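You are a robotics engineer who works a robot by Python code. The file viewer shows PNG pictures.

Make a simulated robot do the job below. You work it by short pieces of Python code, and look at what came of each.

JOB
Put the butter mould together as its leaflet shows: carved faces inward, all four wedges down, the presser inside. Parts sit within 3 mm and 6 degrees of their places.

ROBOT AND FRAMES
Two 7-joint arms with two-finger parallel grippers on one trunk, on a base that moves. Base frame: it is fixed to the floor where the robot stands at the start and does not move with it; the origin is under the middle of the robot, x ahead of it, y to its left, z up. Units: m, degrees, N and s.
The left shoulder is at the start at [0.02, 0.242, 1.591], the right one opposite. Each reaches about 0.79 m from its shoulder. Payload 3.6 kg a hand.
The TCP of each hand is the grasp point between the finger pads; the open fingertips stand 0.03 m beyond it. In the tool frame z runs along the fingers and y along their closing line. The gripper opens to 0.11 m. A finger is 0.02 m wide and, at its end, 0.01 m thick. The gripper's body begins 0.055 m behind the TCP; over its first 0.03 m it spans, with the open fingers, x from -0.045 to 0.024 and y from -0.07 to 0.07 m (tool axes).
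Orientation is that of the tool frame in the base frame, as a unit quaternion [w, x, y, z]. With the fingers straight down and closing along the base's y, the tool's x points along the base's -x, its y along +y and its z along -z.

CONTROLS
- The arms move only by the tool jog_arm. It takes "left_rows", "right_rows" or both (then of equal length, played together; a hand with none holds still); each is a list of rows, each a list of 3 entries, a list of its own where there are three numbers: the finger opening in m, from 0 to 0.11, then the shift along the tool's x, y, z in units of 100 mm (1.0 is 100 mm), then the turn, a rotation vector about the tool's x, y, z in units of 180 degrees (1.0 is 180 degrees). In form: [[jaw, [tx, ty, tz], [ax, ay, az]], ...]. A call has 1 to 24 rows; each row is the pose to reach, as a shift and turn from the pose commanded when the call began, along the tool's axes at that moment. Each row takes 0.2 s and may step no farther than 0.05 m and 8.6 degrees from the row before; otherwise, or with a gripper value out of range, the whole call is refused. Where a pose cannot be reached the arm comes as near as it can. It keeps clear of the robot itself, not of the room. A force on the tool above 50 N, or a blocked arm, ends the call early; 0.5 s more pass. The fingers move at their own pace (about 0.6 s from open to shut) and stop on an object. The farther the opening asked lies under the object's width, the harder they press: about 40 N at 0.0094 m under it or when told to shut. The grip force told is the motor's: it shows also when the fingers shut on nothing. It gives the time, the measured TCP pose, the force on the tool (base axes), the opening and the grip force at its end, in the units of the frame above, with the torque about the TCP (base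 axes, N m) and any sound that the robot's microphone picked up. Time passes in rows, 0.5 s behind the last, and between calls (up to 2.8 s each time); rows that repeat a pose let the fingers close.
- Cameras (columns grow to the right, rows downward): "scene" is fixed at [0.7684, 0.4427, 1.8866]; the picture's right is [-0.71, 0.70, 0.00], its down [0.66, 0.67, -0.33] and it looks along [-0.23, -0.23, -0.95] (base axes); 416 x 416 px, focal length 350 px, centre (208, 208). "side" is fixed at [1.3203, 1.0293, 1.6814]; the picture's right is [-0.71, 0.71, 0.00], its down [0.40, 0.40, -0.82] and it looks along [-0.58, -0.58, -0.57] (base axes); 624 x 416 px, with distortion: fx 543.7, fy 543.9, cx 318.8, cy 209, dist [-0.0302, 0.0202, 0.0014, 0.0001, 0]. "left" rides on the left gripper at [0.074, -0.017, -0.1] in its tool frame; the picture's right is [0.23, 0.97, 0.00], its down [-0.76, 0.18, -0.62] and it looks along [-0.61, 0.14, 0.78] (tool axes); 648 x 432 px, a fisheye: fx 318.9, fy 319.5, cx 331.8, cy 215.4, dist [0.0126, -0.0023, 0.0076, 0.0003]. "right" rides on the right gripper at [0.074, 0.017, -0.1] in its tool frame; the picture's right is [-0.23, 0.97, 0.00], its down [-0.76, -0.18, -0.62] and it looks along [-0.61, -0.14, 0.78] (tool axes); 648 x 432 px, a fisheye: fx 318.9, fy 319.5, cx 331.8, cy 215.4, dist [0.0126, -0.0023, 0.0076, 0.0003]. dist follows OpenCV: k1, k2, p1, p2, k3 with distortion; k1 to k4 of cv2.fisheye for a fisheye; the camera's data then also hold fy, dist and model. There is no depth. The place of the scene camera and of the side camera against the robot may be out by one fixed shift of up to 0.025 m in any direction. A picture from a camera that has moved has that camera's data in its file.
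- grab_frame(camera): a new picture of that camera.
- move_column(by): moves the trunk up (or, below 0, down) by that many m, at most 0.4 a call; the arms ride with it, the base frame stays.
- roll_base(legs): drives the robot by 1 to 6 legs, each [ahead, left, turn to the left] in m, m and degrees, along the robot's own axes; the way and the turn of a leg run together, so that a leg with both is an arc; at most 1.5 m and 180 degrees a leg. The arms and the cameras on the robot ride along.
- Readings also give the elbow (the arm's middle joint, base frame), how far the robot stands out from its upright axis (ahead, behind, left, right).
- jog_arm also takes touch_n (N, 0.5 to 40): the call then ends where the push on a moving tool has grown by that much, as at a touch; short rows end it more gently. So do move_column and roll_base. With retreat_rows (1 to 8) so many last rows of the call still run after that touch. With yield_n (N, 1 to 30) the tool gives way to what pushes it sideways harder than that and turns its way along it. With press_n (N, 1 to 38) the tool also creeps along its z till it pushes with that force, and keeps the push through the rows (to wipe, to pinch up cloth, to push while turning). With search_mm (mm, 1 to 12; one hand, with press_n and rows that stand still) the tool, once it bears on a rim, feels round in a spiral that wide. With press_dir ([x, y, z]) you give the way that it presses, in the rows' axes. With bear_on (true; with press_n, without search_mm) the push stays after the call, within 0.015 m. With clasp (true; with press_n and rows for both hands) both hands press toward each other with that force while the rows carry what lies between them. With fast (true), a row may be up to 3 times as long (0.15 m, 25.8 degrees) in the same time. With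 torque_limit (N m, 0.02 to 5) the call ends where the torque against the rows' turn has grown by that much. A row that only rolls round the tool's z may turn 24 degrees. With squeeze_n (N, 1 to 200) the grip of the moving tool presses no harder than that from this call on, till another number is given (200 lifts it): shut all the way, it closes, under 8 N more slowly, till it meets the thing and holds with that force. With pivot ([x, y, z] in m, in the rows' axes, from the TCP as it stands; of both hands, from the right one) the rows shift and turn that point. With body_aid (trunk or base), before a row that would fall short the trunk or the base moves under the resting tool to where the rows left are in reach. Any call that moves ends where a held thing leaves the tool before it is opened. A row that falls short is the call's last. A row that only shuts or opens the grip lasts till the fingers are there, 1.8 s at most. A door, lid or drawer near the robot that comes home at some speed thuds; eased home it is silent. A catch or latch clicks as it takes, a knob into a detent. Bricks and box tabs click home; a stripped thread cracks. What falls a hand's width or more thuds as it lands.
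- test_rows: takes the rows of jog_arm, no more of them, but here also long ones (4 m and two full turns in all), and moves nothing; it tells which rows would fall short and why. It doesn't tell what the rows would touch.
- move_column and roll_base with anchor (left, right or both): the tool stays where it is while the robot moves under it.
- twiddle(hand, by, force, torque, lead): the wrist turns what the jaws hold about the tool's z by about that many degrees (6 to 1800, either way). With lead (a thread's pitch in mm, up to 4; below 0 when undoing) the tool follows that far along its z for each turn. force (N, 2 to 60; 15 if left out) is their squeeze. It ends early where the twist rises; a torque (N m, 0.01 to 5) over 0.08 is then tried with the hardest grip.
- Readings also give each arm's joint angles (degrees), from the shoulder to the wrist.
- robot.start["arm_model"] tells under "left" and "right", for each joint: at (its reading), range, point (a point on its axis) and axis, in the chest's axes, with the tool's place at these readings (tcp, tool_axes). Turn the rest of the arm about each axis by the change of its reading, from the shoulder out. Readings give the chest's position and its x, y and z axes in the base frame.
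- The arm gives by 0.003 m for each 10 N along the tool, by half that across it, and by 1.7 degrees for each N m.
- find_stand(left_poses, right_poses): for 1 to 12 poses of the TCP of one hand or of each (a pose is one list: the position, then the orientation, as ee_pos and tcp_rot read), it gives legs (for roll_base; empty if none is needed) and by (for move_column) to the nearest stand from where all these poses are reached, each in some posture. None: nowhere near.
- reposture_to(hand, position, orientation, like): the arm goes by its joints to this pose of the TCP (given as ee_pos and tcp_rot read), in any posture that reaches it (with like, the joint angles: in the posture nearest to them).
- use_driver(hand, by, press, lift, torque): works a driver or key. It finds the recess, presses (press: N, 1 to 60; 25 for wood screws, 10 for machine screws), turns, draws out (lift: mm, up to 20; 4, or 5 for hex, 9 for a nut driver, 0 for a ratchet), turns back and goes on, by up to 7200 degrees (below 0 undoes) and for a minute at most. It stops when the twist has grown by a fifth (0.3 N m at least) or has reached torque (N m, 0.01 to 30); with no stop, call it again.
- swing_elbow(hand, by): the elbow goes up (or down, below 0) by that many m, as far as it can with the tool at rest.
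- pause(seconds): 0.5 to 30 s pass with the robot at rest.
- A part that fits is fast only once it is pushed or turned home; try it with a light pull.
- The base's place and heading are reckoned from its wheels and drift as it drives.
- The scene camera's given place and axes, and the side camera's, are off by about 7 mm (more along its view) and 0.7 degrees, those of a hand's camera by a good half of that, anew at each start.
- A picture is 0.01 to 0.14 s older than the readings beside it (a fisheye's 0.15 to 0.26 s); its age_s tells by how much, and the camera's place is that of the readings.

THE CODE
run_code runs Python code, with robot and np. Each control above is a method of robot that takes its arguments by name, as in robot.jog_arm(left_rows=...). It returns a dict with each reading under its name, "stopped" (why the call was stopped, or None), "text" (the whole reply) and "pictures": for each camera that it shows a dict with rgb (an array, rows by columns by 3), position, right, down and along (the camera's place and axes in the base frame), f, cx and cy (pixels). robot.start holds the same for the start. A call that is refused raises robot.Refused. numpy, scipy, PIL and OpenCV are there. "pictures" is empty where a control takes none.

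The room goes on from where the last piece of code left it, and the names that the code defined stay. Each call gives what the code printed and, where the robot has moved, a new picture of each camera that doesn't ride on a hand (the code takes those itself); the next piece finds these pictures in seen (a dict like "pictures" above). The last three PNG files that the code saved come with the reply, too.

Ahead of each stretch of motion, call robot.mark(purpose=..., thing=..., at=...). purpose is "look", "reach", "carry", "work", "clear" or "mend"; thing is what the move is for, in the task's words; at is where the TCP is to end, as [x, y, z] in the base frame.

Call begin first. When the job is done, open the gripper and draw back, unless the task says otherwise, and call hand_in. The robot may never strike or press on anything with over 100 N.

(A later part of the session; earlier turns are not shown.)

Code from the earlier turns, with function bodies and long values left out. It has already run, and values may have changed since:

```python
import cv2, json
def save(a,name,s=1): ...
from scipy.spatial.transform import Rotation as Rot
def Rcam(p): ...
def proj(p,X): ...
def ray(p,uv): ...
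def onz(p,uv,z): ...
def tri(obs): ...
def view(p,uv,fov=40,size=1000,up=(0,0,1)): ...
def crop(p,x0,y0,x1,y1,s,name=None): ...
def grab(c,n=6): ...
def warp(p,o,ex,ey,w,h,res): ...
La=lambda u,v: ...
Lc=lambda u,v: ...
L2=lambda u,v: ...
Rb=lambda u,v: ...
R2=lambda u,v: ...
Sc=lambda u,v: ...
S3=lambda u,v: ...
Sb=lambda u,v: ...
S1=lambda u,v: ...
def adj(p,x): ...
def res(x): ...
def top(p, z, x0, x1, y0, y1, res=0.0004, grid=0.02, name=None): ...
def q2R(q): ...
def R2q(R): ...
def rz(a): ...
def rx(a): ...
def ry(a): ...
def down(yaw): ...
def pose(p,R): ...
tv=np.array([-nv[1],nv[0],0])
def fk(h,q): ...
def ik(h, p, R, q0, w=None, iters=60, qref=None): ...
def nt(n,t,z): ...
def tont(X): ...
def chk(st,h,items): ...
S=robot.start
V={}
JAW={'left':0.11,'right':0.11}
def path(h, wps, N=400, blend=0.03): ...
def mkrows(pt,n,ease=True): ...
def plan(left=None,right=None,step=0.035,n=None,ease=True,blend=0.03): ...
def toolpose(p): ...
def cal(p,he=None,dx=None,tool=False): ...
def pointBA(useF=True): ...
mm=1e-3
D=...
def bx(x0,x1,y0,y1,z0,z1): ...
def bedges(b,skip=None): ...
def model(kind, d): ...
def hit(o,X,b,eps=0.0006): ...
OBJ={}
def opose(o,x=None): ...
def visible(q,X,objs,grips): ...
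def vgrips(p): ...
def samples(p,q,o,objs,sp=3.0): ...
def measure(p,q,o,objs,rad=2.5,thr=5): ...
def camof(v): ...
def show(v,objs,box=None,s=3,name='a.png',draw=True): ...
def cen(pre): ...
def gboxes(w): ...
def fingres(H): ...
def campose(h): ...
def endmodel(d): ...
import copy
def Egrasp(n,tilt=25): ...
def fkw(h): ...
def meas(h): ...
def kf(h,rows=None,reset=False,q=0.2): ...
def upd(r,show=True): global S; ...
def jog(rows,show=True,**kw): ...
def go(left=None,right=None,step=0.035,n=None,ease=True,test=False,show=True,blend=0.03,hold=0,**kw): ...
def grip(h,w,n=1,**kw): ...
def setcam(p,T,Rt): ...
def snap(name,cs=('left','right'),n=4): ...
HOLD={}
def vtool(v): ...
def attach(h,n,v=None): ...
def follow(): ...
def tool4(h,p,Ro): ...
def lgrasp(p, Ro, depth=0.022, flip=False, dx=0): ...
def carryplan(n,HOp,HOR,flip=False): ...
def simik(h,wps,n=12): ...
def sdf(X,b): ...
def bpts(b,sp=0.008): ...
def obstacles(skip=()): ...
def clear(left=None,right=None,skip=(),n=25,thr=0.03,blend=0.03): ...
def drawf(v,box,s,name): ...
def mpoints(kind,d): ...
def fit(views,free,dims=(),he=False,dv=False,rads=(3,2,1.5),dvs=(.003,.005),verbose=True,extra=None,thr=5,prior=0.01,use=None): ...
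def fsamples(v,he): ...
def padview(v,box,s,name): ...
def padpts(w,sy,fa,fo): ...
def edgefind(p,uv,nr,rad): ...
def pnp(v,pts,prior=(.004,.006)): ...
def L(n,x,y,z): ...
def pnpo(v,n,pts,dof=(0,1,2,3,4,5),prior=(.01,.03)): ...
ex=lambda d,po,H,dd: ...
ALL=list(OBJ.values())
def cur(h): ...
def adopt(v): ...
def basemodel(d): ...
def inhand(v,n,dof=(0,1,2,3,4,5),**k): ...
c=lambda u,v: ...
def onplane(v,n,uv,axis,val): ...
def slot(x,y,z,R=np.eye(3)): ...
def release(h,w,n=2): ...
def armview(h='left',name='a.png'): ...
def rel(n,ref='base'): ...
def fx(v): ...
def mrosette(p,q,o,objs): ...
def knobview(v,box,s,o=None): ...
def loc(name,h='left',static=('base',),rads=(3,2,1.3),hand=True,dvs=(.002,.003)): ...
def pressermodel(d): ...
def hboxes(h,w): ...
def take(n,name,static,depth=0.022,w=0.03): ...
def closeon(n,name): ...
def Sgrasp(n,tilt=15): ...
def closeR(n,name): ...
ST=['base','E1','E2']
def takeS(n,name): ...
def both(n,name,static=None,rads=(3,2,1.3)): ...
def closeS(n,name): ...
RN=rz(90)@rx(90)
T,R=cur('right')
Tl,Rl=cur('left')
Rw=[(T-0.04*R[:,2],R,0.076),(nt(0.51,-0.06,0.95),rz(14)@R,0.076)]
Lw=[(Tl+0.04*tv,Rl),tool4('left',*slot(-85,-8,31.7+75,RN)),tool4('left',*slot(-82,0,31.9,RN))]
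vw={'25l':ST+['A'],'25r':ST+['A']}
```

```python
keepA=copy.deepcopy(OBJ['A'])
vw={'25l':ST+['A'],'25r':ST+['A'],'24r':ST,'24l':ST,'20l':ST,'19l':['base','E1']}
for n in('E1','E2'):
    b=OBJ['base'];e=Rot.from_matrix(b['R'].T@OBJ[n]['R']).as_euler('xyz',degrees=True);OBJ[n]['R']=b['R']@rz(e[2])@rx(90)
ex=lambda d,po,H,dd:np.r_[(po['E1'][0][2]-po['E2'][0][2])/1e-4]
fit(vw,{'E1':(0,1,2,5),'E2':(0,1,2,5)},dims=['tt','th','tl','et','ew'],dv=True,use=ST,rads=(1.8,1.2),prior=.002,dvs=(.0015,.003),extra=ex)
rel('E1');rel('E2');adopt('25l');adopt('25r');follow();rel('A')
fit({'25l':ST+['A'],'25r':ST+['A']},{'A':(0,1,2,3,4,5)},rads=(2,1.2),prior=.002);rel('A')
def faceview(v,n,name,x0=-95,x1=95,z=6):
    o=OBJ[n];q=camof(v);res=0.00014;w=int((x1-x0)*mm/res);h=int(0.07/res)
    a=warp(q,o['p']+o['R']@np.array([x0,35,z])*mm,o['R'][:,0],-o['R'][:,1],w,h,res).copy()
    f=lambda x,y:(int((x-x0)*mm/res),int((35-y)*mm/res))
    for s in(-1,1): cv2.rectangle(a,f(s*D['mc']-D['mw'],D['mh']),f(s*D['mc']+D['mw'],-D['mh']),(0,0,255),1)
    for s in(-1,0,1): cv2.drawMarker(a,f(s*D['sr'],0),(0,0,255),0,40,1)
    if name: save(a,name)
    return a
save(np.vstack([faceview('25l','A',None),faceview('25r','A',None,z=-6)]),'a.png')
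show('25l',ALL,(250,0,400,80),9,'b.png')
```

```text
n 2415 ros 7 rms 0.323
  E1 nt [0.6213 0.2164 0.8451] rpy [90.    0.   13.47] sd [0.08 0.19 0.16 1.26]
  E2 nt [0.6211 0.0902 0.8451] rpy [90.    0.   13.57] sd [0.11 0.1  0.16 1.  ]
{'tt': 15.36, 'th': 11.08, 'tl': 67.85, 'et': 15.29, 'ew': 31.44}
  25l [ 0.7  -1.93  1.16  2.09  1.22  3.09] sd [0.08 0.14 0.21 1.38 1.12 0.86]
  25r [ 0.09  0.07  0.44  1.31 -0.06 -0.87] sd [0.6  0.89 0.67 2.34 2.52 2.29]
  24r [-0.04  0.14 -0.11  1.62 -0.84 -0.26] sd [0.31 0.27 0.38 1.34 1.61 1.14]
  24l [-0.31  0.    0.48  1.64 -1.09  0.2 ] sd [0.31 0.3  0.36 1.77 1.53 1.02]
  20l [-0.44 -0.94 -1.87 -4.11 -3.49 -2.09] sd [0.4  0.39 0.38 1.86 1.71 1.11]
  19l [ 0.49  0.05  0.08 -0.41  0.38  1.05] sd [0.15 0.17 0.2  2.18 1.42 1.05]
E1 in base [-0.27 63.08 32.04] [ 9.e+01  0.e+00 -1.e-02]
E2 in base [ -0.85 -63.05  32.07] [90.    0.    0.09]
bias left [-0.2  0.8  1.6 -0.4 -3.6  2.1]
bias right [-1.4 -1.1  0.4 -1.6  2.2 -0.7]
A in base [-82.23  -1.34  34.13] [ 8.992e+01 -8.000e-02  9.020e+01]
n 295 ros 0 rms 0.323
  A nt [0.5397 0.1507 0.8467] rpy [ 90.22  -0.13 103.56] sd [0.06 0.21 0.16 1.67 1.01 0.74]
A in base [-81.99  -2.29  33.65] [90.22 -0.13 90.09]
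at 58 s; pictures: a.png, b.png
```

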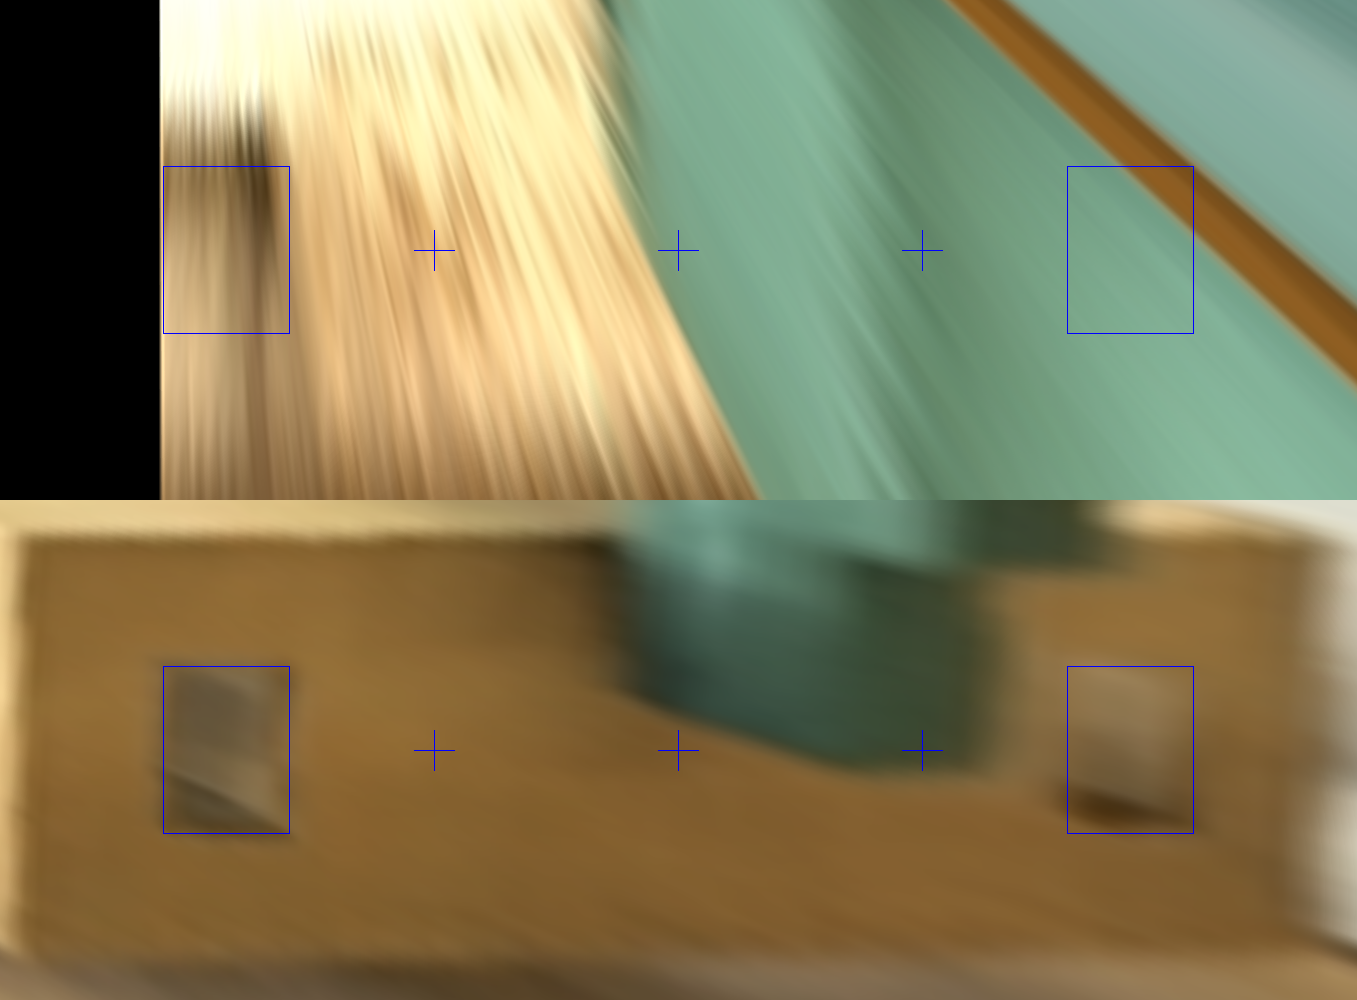

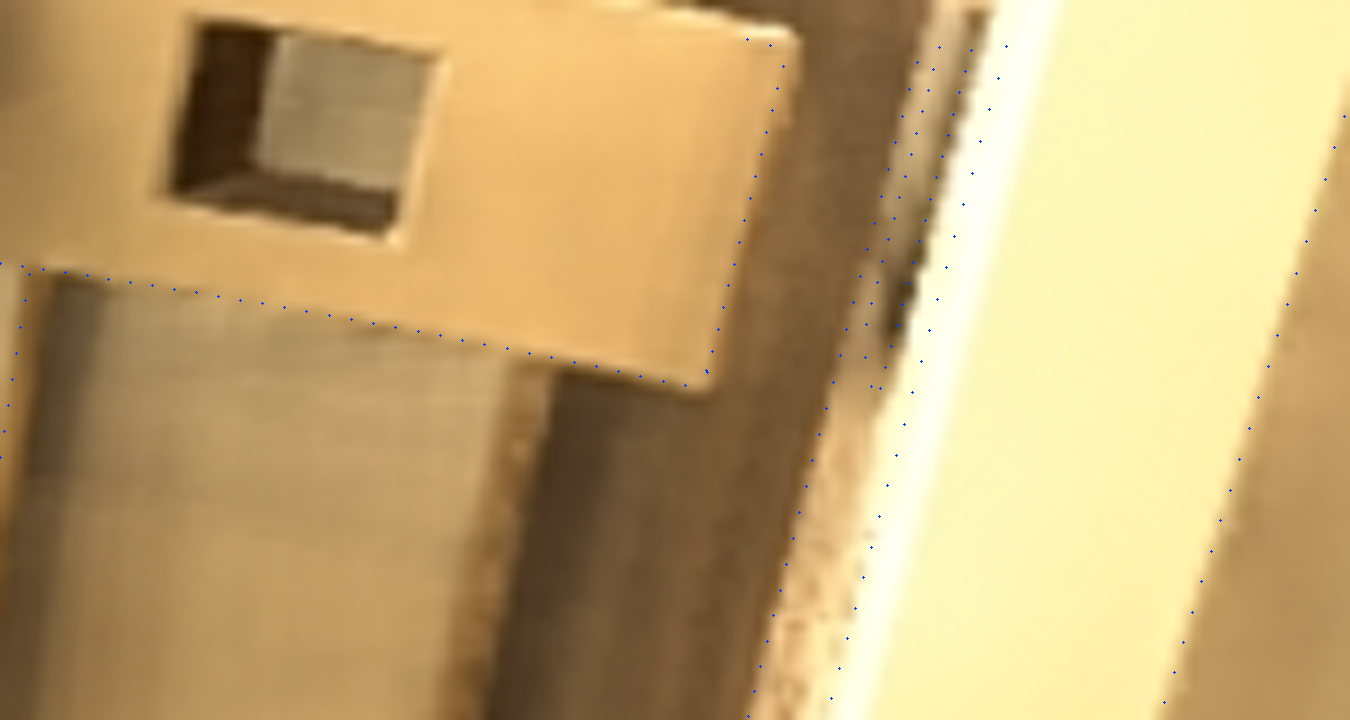

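```python
D.update(tl=68.1,ew=31.7,et=15.6,tt=15.5)
attach('left','A')
def track(n,name,static=None,free=True):
    static=static or ST;follow();snap(name);vw={name+'l':static+[n],name+'r':static+[n]}
    fit(vw,{},dv=True,rads=(3,2,1.3),use=static,dvs=(.0015,.002),verbose=False);adopt(name+'l');adopt(name+'r');follow();rel(n)
    if free:
        k=copy.deepcopy(OBJ[n]);fit(vw,{n:(0,1,2,3,4,5)},rads=(2,1.2),prior=.002,verbose=False);print('  own fit:',end=' ');rel(n);OBJ[n].update(k)
Lw=[tool4('left',*slot(-77,0,32.1,RN))]
robot.mark(purpose='carry',thing='side board',at=Lw[-1][0].tolist())
go(Lw,n=2,hold=2)
track('A','26')
save(np.hstack([show('26l',ALL,(280,0,380,80),7,None),show('26r',ALL,(190,60,290,140),7,None)]),'b.png')
```

```text
in hand [ 0.41 -0.35 38.32] [-89.46   0.26 179.97]
t 59.1 stopped: None ["left joints allow a turn about the tool's z of: [340.0, -30.0]"] chest z 1.3613
  l nt [0.5441 0.1523 0.8828] F [0.1, -0.5, -0.2] T [0.01, 0.01, -0.02] w 0.0113 g 39.8 q [11, 2, -9, 90, 46, -122, 140] el [0.256 0.194 1.059]
  r nt [ 0.509  -0.0597  0.9516] F [0.4, 0.4, 0.6] T [0.0, -0.01, -0.01] w 0.0761 g 0.1 q [7, 11, -24, 80, 118, -75, 1] el [ 0.237 -0.347  1.058]
bias left [-0.2  1.   0.9 -1.8 -4.3  0.1]
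bias right [-1.7 -0.9  0.1 -1.3  2.3 -1.1]
A in base [-7.672e+01  7.000e-02  3.164e+01] [9.00e+01 8.00e-02 8.99e+01]
  own fit: A in base [-76.69  -0.19  31.86] [9.004e+01 5.000e-02 8.989e+01]
at 59 s; pictures: scene, side, b.png
```

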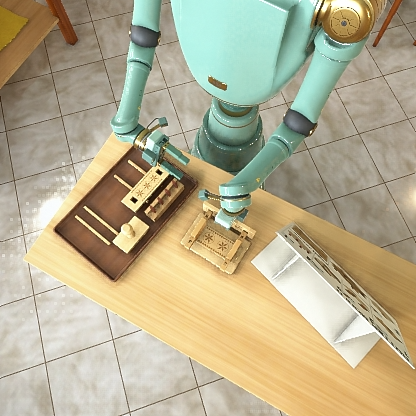

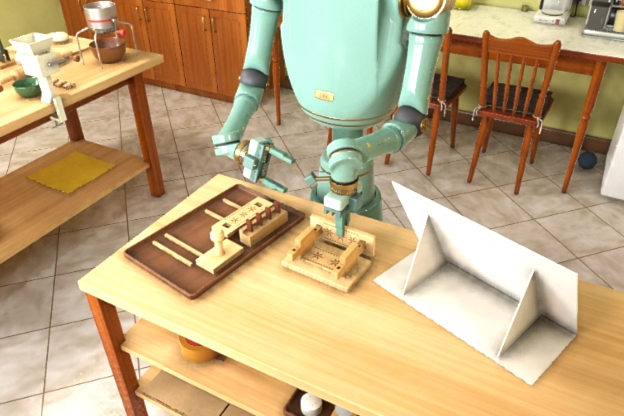

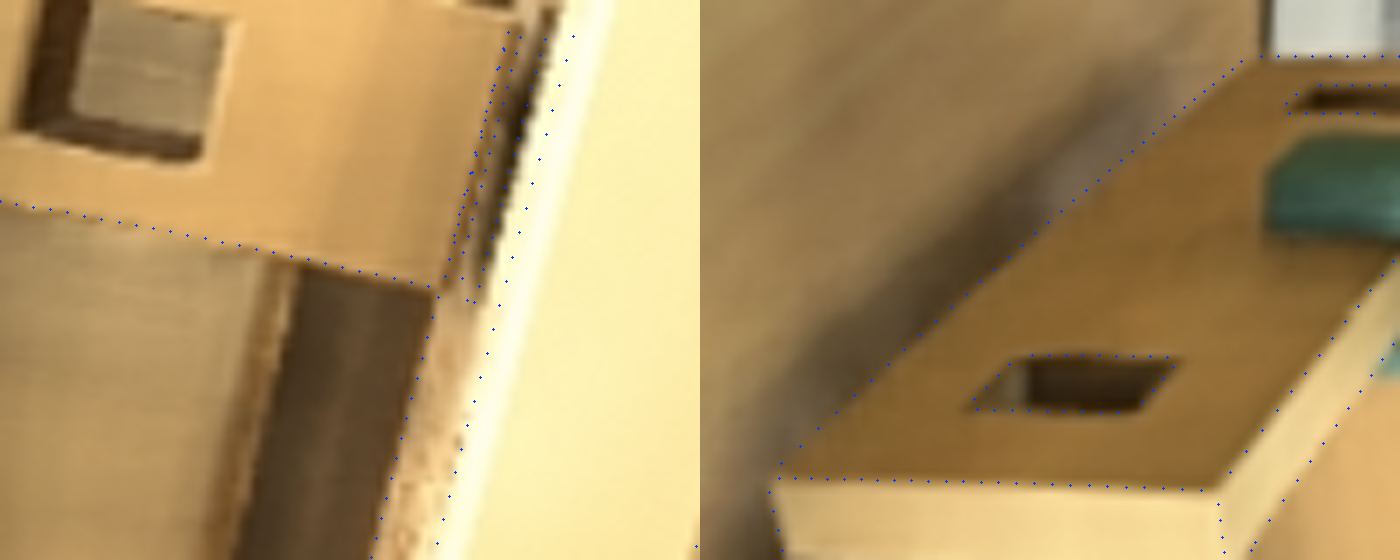

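```python
def ends(v,others,dof=(0,1,5)):
    vs=v if isinstance(v,list) else [v]
    fit({k:['base','E1','E2']+others for k in vs},{'E1':dof,'E2':dof},rads=(4,2,1.2),prior=.003,verbose=False);rel('E1');rel('E2')
Lw=[tool4('left',*slot(-75,0.05,32.2,RN)),tool4('left',*slot(-68,0.05,32.3,RN))]
robot.mark(purpose='work',thing='side board',at=Lw[-1][0].tolist())
go(Lw,n=4,hold=2,blend=0,touch_n=4)
track('A','27',static=['base','E1','E2'],free=False)
ends(['27l','27r'],['A'])
show('27l',ALL,(60,0,560,300),3,'a.png')
```

```text
t 60.5 stopped: None ["left joints allow a turn about the tool's z of: [340.0, -40.0]"] chest z 1.3613
  l nt [0.5541 0.153  0.8832] F [1.1, 0.2, 0.5] T [-0.03, -0.03, -0.01] w 0.0113 g 39.5 q [13, 2, -8, 88, 46, -122, 140] el [0.267 0.193 1.062]
  r nt [ 0.509  -0.0596  0.9515] F [-0.7, -0.5, -0.4] T [-0.01, 0.0, -0.03] w 0.0761 g 0.0 q [7, 11, -24, 80, 118, -75, 1] el [ 0.237 -0.347  1.058]
bias left [-0.4  1.3  0.7 -2.3 -6.2 -0.4]
bias right [-1.5 -1.   0.  -0.9  2.3 -1.1]
A in base [-67.74   0.5   32.36] [8.992e+01 7.000e-02 8.995e+01]
E1 in base [ 1.51 62.97 32.04] [90.    0.   -0.12]
E2 in base [ -0.76 -63.06  32.07] [9.e+01 0.e+00 5.e-02]
at 61 s; pictures: scene, side, a.png
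```

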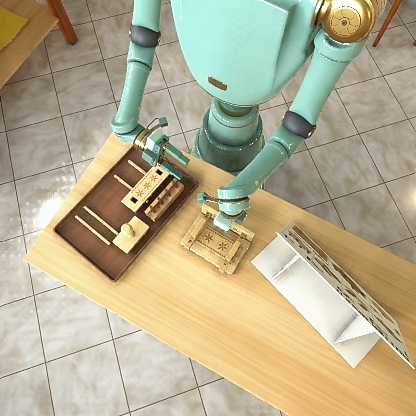

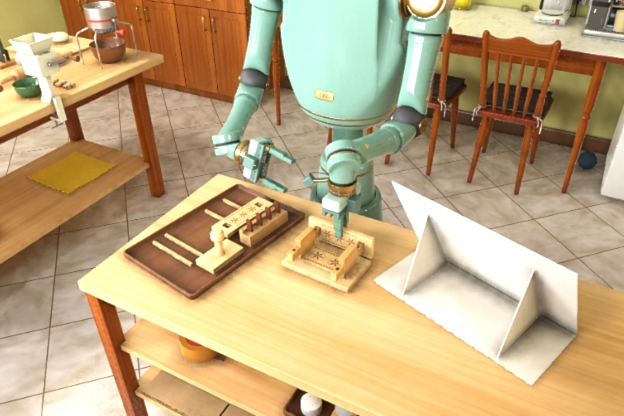

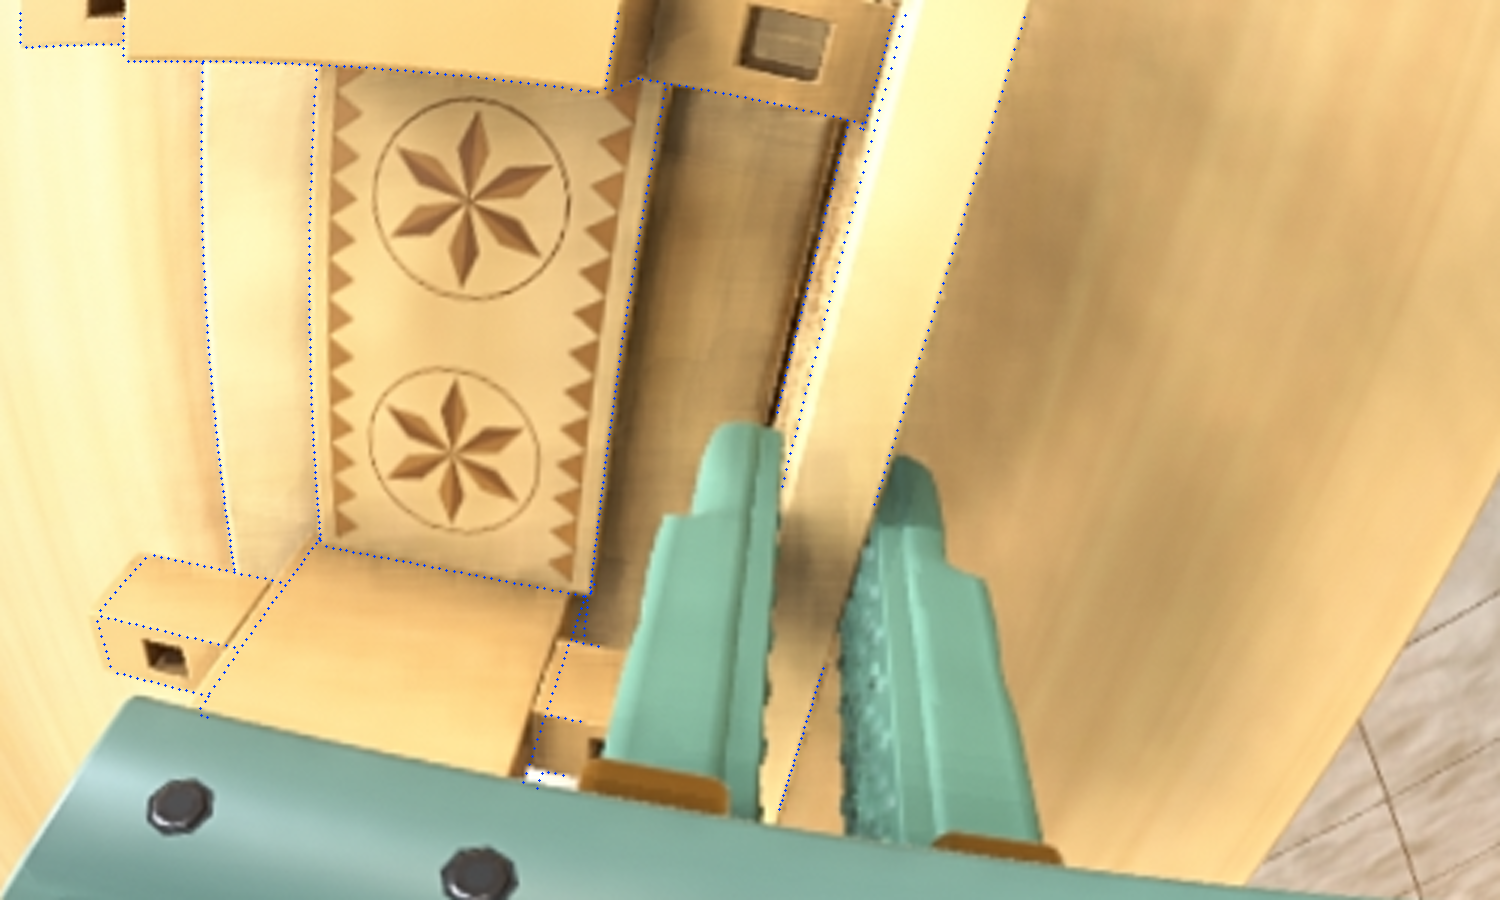

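```python
OBJ['E1']['p']=OBJ['E1']['p']+0.0045*OBJ['base']['R'][:,0]
vw={k:['base','E1','E2','A'] for k in['27l','27r']}
fit(vw,{'E1':(0,1,2,3,4,5),'E2':(0,1,2,5)},dv=True,use=ST,rads=(3,2,1.2),prior=.003,dvs=(.0015,.002));rel('E1');rel('E2');adopt('27l');adopt('27r');follow();rel('A')
k=copy.deepcopy(OBJ['A']);fit(vw,{'A':(0,1,2,3,4,5)},rads=(2,1.2),prior=.002);rel('A');OBJ['A'].update(k)
show('27l',ALL,(80,160,290,280),6,'a.png');show('27r',ALL,(180,50,340,190),8,'b.png')
save(np.vstack([faceview('26r','A',None,z=-6),faceview('27r','A',None,z=-6)]),'c.png')
```

```text
n 502 ros 2 rms 0.295
  E1 nt [0.6266 0.2171 0.8443] rpy [8.995e+01 1.000e-02 1.326e+01] sd [0.13 0.36 0.37 2.87 2.35 2.37]
  E2 nt [0.6213 0.0901 0.8451] rpy [90.    0.   13.52] sd [0.15 0.13 0.27 1.34]
  27l [-0.1   0.19  0.04 -0.39  0.36 -0.35] sd [0.1  0.16 0.27 1.47 1.48 0.99]
  27r [ 0.4   0.11 -0.16  0.07  0.2  -0.44] sd [0.54 0.95 0.65 1.81 1.86 1.81]
E1 in base [ 5.11 63.79 31.25] [ 8.995e+01  1.000e-02 -2.100e-01]
E2 in base [ -0.6  -63.17  32.07] [9.e+01 0.e+00 4.e-02]
bias left [-0.3  1.2  1.  -2.2 -4.  -0.2]
bias right [-1.3 -0.8 -0.  -1.2  2.5 -1.5]
A in base [-67.7    0.38  32.63] [9.004e+01 3.000e-02 8.996e+01]
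n 286 ros 0 rms 0.342
  A nt [0.5541 0.1532 0.8461] rpy [ 9.006e+01 -1.000e-01  1.034e+02] sd [0.06 0.19 0.14 1.58 1.08 0.75]
A in base [-67.61   0.11  33.07] [90.06 -0.1  89.92]
at 61 s; pictures: a.png, b.png, c.png
```

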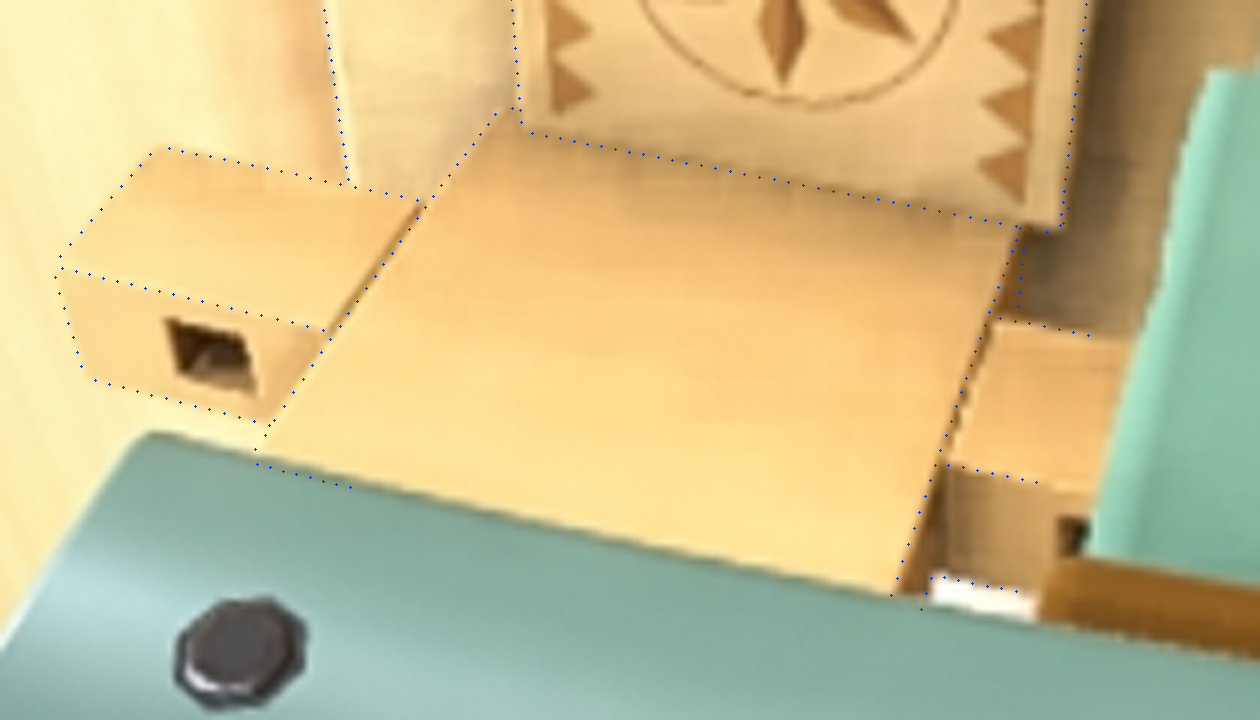

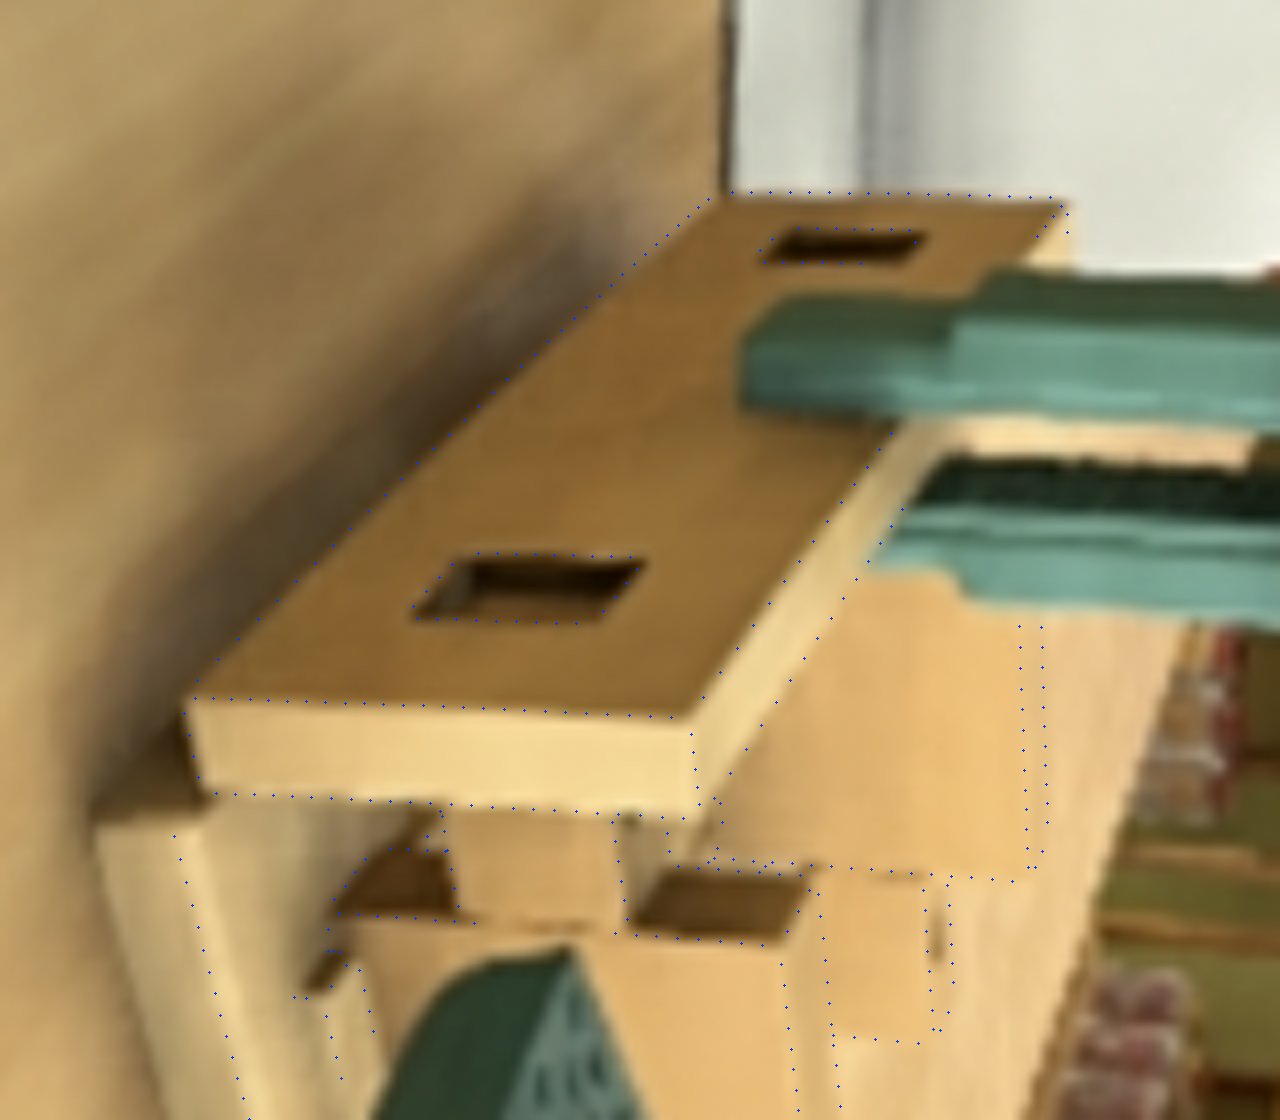

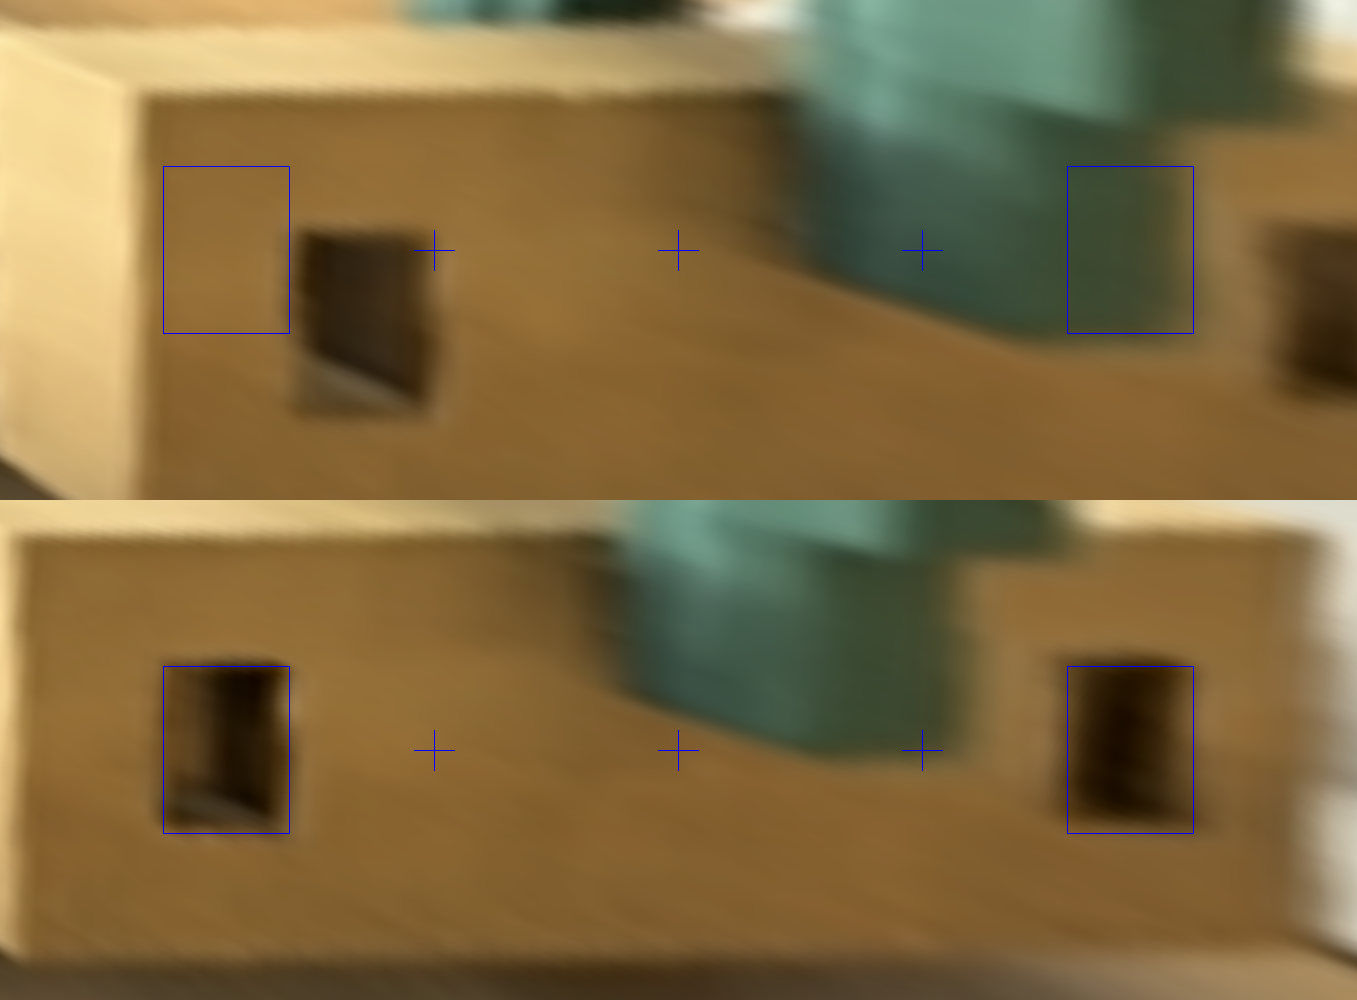

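```python
sv=copy.deepcopy(OBJ)
def pair(nm,n='A',e1x=None,Ainit=None):
    vw={nm+k:['base','E1','E2',n] for k in'lr'}
    T,R=vtool(nm+'l');OBJ[n]['p']=T+R@HOLD['left'][1];OBJ[n]['R']=R@HOLD['left'][2]
    OBJ['E1']['p']=slot(e1x,63.3,31.7)[0]
    fit(vw,{'E1':(0,1,2,3,4,5),'E2':(0,1,2,3,4,5),n:(0,1,2,3,4,5)},dv=True,rads=(2,1.2,1.0),prior=.003,dvs=(.0015,.002))
    for k in('E1','E2',n): rel(k)
    print('   mortises z',[(OBJ['base']['R'].T@(L(n,s*63.3,0,0)-OBJ['base']['p'])/mm).round(2) for s in(-1,1)],'tips',[(OBJ['base']['R'].T@(L(k,-68,0,0)-OBJ['base']['p'])/mm).round(2) for k in('E2','E1')])
pair('25',e1x=-.3);pair('26',e1x=-.3);pair('27',e1x=5)
```

```text
n 832 ros 2 rms 0.315
  E1 nt [0.6218 0.2174 0.844 ] rpy [89.88 -0.14 13.42] sd [0.13 0.33 0.34 2.79 2.26 2.26]
  E2 nt [0.6211 0.0902 0.8453] rpy [89.94  0.19 13.53] sd [0.1  0.12 0.2  2.28 1.84 1.15]
  A nt [0.5397 0.1513 0.8469] rpy [ 90.25  -0.16 103.52] sd [0.11 0.36 0.28 2.15 1.37 1.11]
  25l [ 0.61 -1.76  1.17 -0.05  0.29  2.1 ] sd [0.09 0.16 0.24 1.27 1.21 0.89]
  25r [-0.53 -0.76  1.28  0.11  0.22 -1.34] sd [0.43 0.57 0.46 1.64 1.68 1.4 ]
E1 in base [ 0.28 64.08 30.93] [ 8.988e+01 -1.400e-01 -6.000e-02]
E2 in base [ -0.81 -63.12  32.28] [8.994e+01 1.900e-01 6.000e-02]
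A in base [-82.03  -1.75  33.78] [90.25 -0.16 90.04]
   mortises z [array([-81.99, -65.05,  33.6 ]), array([-82.07,  61.55,  33.96])] tips [array([-68.81, -63.19,  32.5 ]), array([-67.72,  64.15,  30.76])]
n 829 ros 2 rms 0.326
  E1 nt [0.6216 0.2173 0.8442] rpy [89.81 -0.17 13.47] sd [0.13 0.32 0.33 2.81 2.24 2.24]
  E2 nt [0.6213 0.0901 0.8452] rpy [90.06  0.17 13.58] sd [0.1  0.12 0.21 2.31 1.95 1.14]
  A nt [0.5451 0.1533 0.845 ] rpy [ 9.0120e+01 -6.0000e-02  1.0348e+02] sd [0.11 0.34 0.28 2.3  1.41 1.13]
  26l [ 0.27 -0.02 -0.6   0.12  1.14 -0.1 ] sd [0.09 0.15 0.23 1.28 1.22 0.87]
  26r [-0.48 -0.74  0.4  -0.55  0.52 -0.76] sd [0.43 0.56 0.45 1.68 1.69 1.34]
E1 in base [ 0.08 63.99 31.17] [89.81 -0.17 -0.  ]
E2 in base [ -0.6  -63.18  32.1 ] [90.06  0.17  0.1 ]
A in base [-76.61   0.2   31.89] [ 9.012e+01 -6.000e-02  9.000e+01]
   mortises z [array([-76.61, -63.1 ,  31.82]), array([-76.61,  63.5 ,  31.95])] tips [array([-68.6 , -63.3 ,  32.29]), array([-67.92,  63.99,  30.96])]
n 769 ros 2 rms 0.317
  E1 nt [0.6266 0.2171 0.8443] rpy [ 8.975e+01 -3.000e-02  1.326e+01] sd [0.12 0.32 0.33 2.78 2.24 2.25]
  E2 nt [0.6212 0.0901 0.8452] rpy [90.1   0.16 13.54] sd [0.14 0.13 0.24 2.32 2.1  1.23]
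  A nt [0.5541 0.1537 0.8461] rpy [ 90.07  -0.23 103.43] sd [0.11 0.36 0.27 2.02 1.43 1.11]
  27l [-0.1   0.17  0.03 -0.15  0.37 -0.23] sd [0.09 0.14 0.24 1.39 1.29 0.86]
  27r [-0.14 -0.87  0.53 -0.8   0.34 -0.48] sd [0.44 0.58 0.46 1.62 1.7  1.38]
E1 in base [ 5.07 63.77 31.26] [ 8.975e+01 -3.000e-02 -2.200e-01]
E2 in base [ -0.71 -63.14  32.09] [9.01e+01 1.60e-01 6.00e-02]
A in base [-67.64   0.61  32.98] [90.07 -0.23 89.95]
   mortises z [array([-67.7 , -62.69,  32.73]), array([-67.58,  63.91,  33.24])] tips [array([-68.71, -63.22,  32.28]), array([-62.93,  64.03,  31.23])]
at 61 s; pictures: none, as the robot has not moved
```

```python
adopt('27l');adopt('27r');attach('left','A');rel('A')
def sideR(R0,pitch=0,yaw=0): return rz(yaw)@rx(pitch)@R0   # pitch>0 raises the +t end
Rt_=sideR(RN,-0.2)
Lw=[tool4('left',*slot(-69,0.4,31.85,Rt_)),tool4('left',*slot(-68.5,0.35,31.85,Rt_)),tool4('left',*slot(-62,0.35,31.9,Rt_))]
robot.mark(purpose='mend',thing='side board',at=Lw[-1][0].tolist())
rows={'left_rows':[plan([w],n=1)['left_rows'][0] for w in Lw[:2]]}
a,b=np.array(rows['left_rows'][1][1]),plan([Lw[2]],n=1)['left_rows'][0]
rows['left_rows']+=[[0.0,(a+(np.array(b[1])-a)*f).tolist(),b[2]] for f in(.33,.66,1,1,1)]
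jog(rows,touch_n=4)
def state(nm,n,others=(),guess=None,rads=(3,2,1.2)):
    follow();snap(nm);vw={nm+k:['base','E1','E2',n]+list(others) for k in'lr'}
    fit(vw,{},dv=True,rads=(3,1.5),use=['base'],dvs=(.001,.002),verbose=False)
    T,R=vtool(nm+'l');OBJ[n]['p']=T+R@HOLD['left'][1];OBJ[n]['R']=R@HOLD['left'][2]
    for e in('E1','E2'):
        p0=OBJ[e]['p'].copy();best=[]
        for dx in np.arange(-12,12.1,0.75):
            OBJ[e]['p']=p0+OBJ['base']['R'][:,0]*dx*mm;sc=0
            for v in vw:
                q=camof(v);m=measure(V[v],q,OBJ[e],[OBJ[k] for k in vw[v]],rad=1.0)
                if m is not None:
                    E=model('end',D)[1][m['ei']];sc+=(m['w']*(np.abs(E[:,0,0]-E[:,1,0])<1e-6)).sum()
            best.append((sc,dx))
        OBJ[e]['p']=p0+OBJ['base']['R'][:,0]*max(best)[1]*mm
    fit(vw,{'E1':(0,1,2,3,4,5),'E2':(0,1,2,3,4,5),n:(0,1,2,3,4,5)},dv=True,rads=rads,prior=.003,dvs=(.0015,.002),verbose=False)
    for k in('E1','E2',n): rel(k)
    adopt(nm+'l');adopt(nm+'r')
state('28','A')
show('28l',ALL,(60,0,560,300),3,'a.png');show('28r',ALL,(180,50,340,190),7,'b.png')
```

```text
bias left [-0.3  1.2  1.  -2.  -4.  -0.1]
bias right [-1.8 -1.8  0.7 -2.1  2.6 -1.6]
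in hand [ 0.18 -0.42 37.95] [-89.43   0.51 179.99]
A in base [-67.64   0.61  32.98] [90.07 -0.23 89.95]
t 62.1 stopped: None ["left joints allow a turn about the tool's z of: [330.0, -40.0]"] chest z 1.3613
  l nt [0.5575 0.1536 0.885 ] F [-0.4, 0.2, -0.2] T [0.03, 0.0, 0.03] w 0.0113 g 40.2 q [13, 2, -8, 88, 46, -121, 139] el [0.268 0.194 1.061]
  r nt [ 0.5091 -0.0596  0.9515] F [-0.7, 0.0, -0.6] T [-0.05, 0.0, 0.01] w 0.0761 g 0.1 q [7, 11, -24, 80, 118, -75, 1] el [ 0.239 -0.348  1.058]
E1 in base [ 4.99 63.84 31.29] [ 8.973e+01 -6.000e-02 -2.400e-01]
E2 in base [ -0.52 -63.16  32.06] [9.005e+01 1.300e-01 2.000e-02]
A in base [-63.67   0.2   32.64] [89.98  0.21 89.92]
bias left [-1.5  0.6  1.5 -1.7 -4.4 -0.5]
bias right [-1.7 -2.   0.7 -2.4  3.1 -2.2]
at 62 s; pictures: scene, side, a.png, b.png
```

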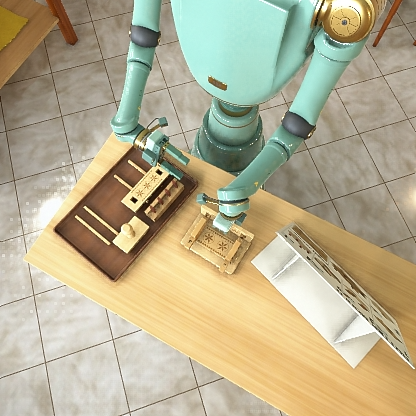

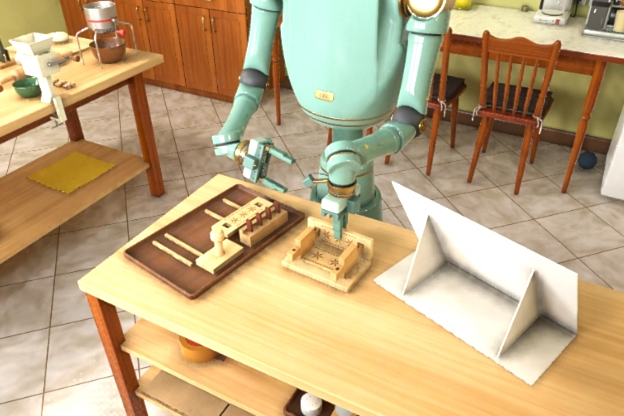

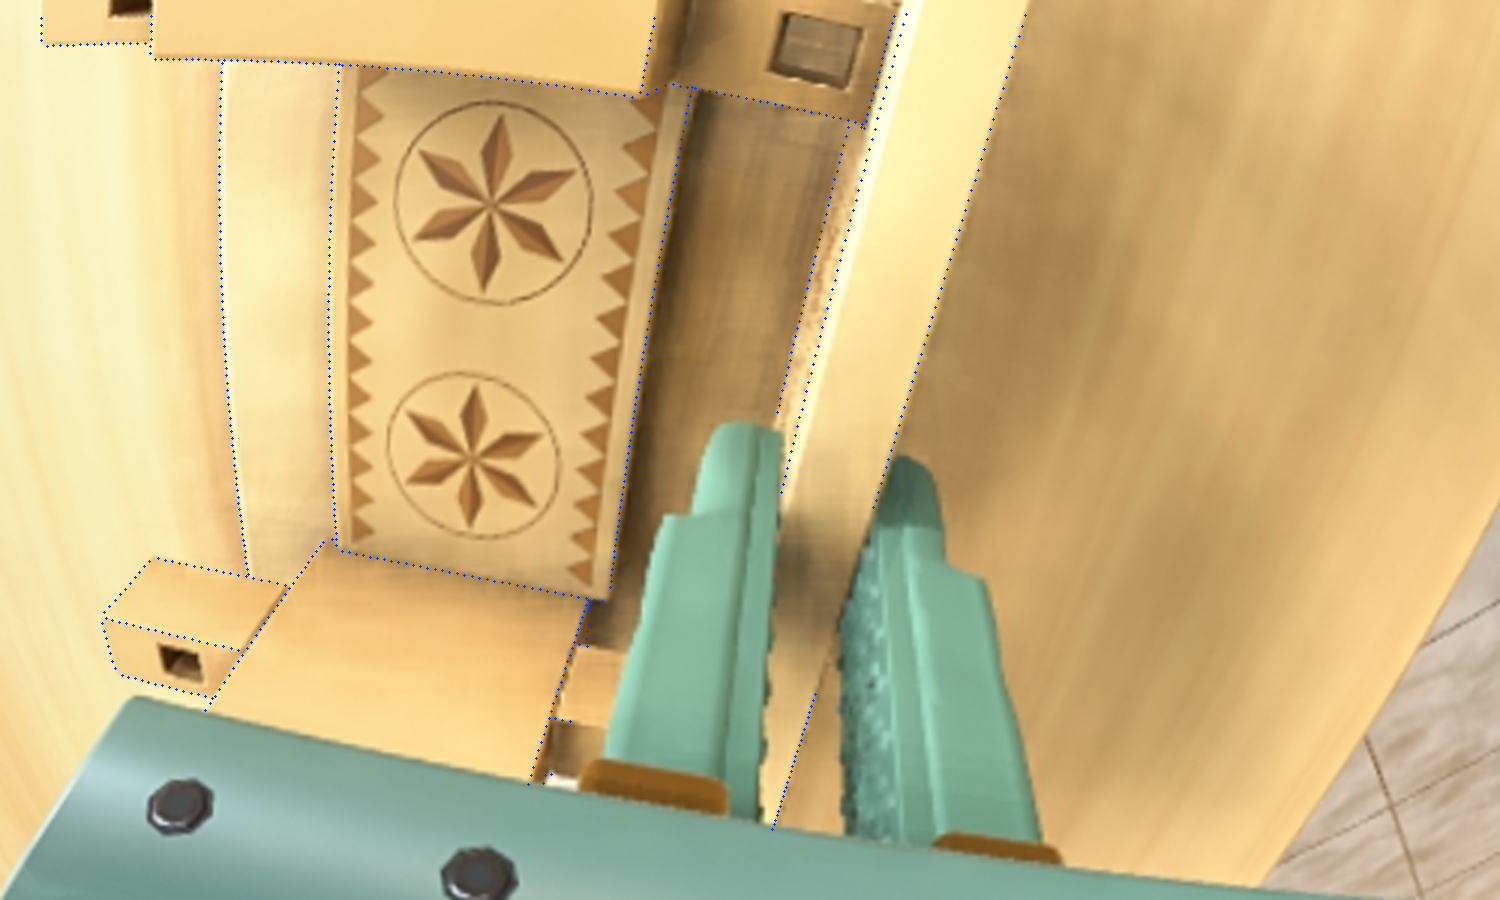

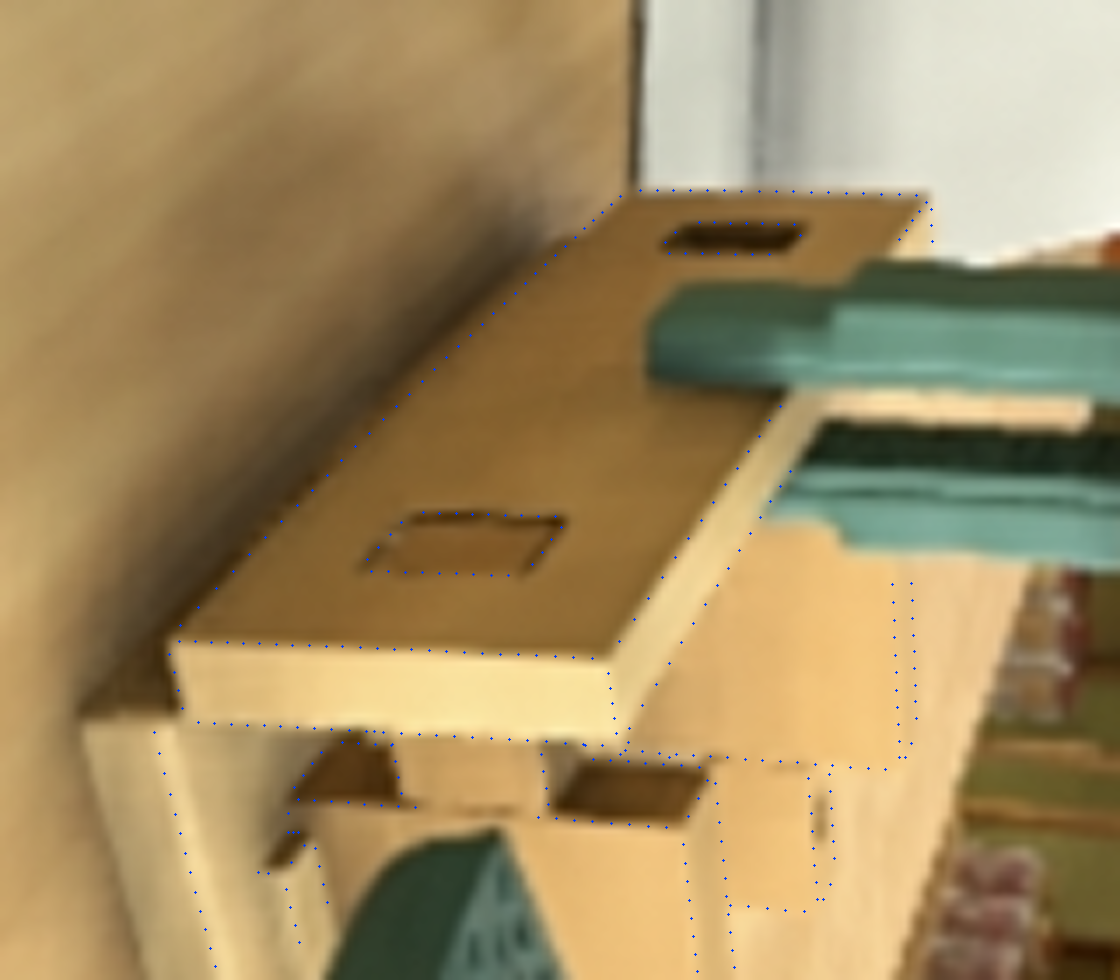

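```python
attach('left','A')
Lw=[tool4('left',*slot(-39,0.25,32.3,sideR(RN,-0.2)))]
robot.mark(purpose='work',thing='side board',at=Lw[-1][0].tolist())
go(Lw,n=7,hold=2,touch_n=3.5)
state('29','A')
show('29l',ALL,(60,0,560,300),3,'a.png');show('29r',ALL,(180,50,340,220),6,'b.png')
```

```text
in hand [ 0.45 -0.3  38.33] [ -89.4     0.51 -179.99]
t 64.1 stopped: None ["left joints allow a turn about the tool's z of: [330.0, -40.0]"] chest z 1.3613
  l nt [0.5837 0.1525 0.8823] F [-2.1, -0.5, 0.1] T [0.04, 0.11, -0.02] w 0.0113 g 40.0 q [18, 2, -9, 80, 45, -118, 138] el [0.296 0.192 1.07 ]
  r nt [ 0.5089 -0.0597  0.9516] F [-0.1, 0.2, 0.6] T [0.04, -0.01, 0.02] w 0.0761 g 0.0 q [7, 11, -24, 80, 118, -75, 1] el [ 0.239 -0.348  1.058]
E1 in base [ 4.49 63.17 31.8 ] [ 8.975e+01 -4.000e-02 -8.000e-02]
E2 in base [  0.34 -63.02  32.21] [90.21  0.3   0.34]
A in base [-37.53  -0.46  32.15] [89.93  0.19 89.65]
bias left [-0.2  0.3  1.  -0.6 -6.7 -1.3]
bias right [-1.6 -1.4  0.6 -3.   3.2 -2.6]
at 64 s; pictures: scene, side, a.png, b.png
```

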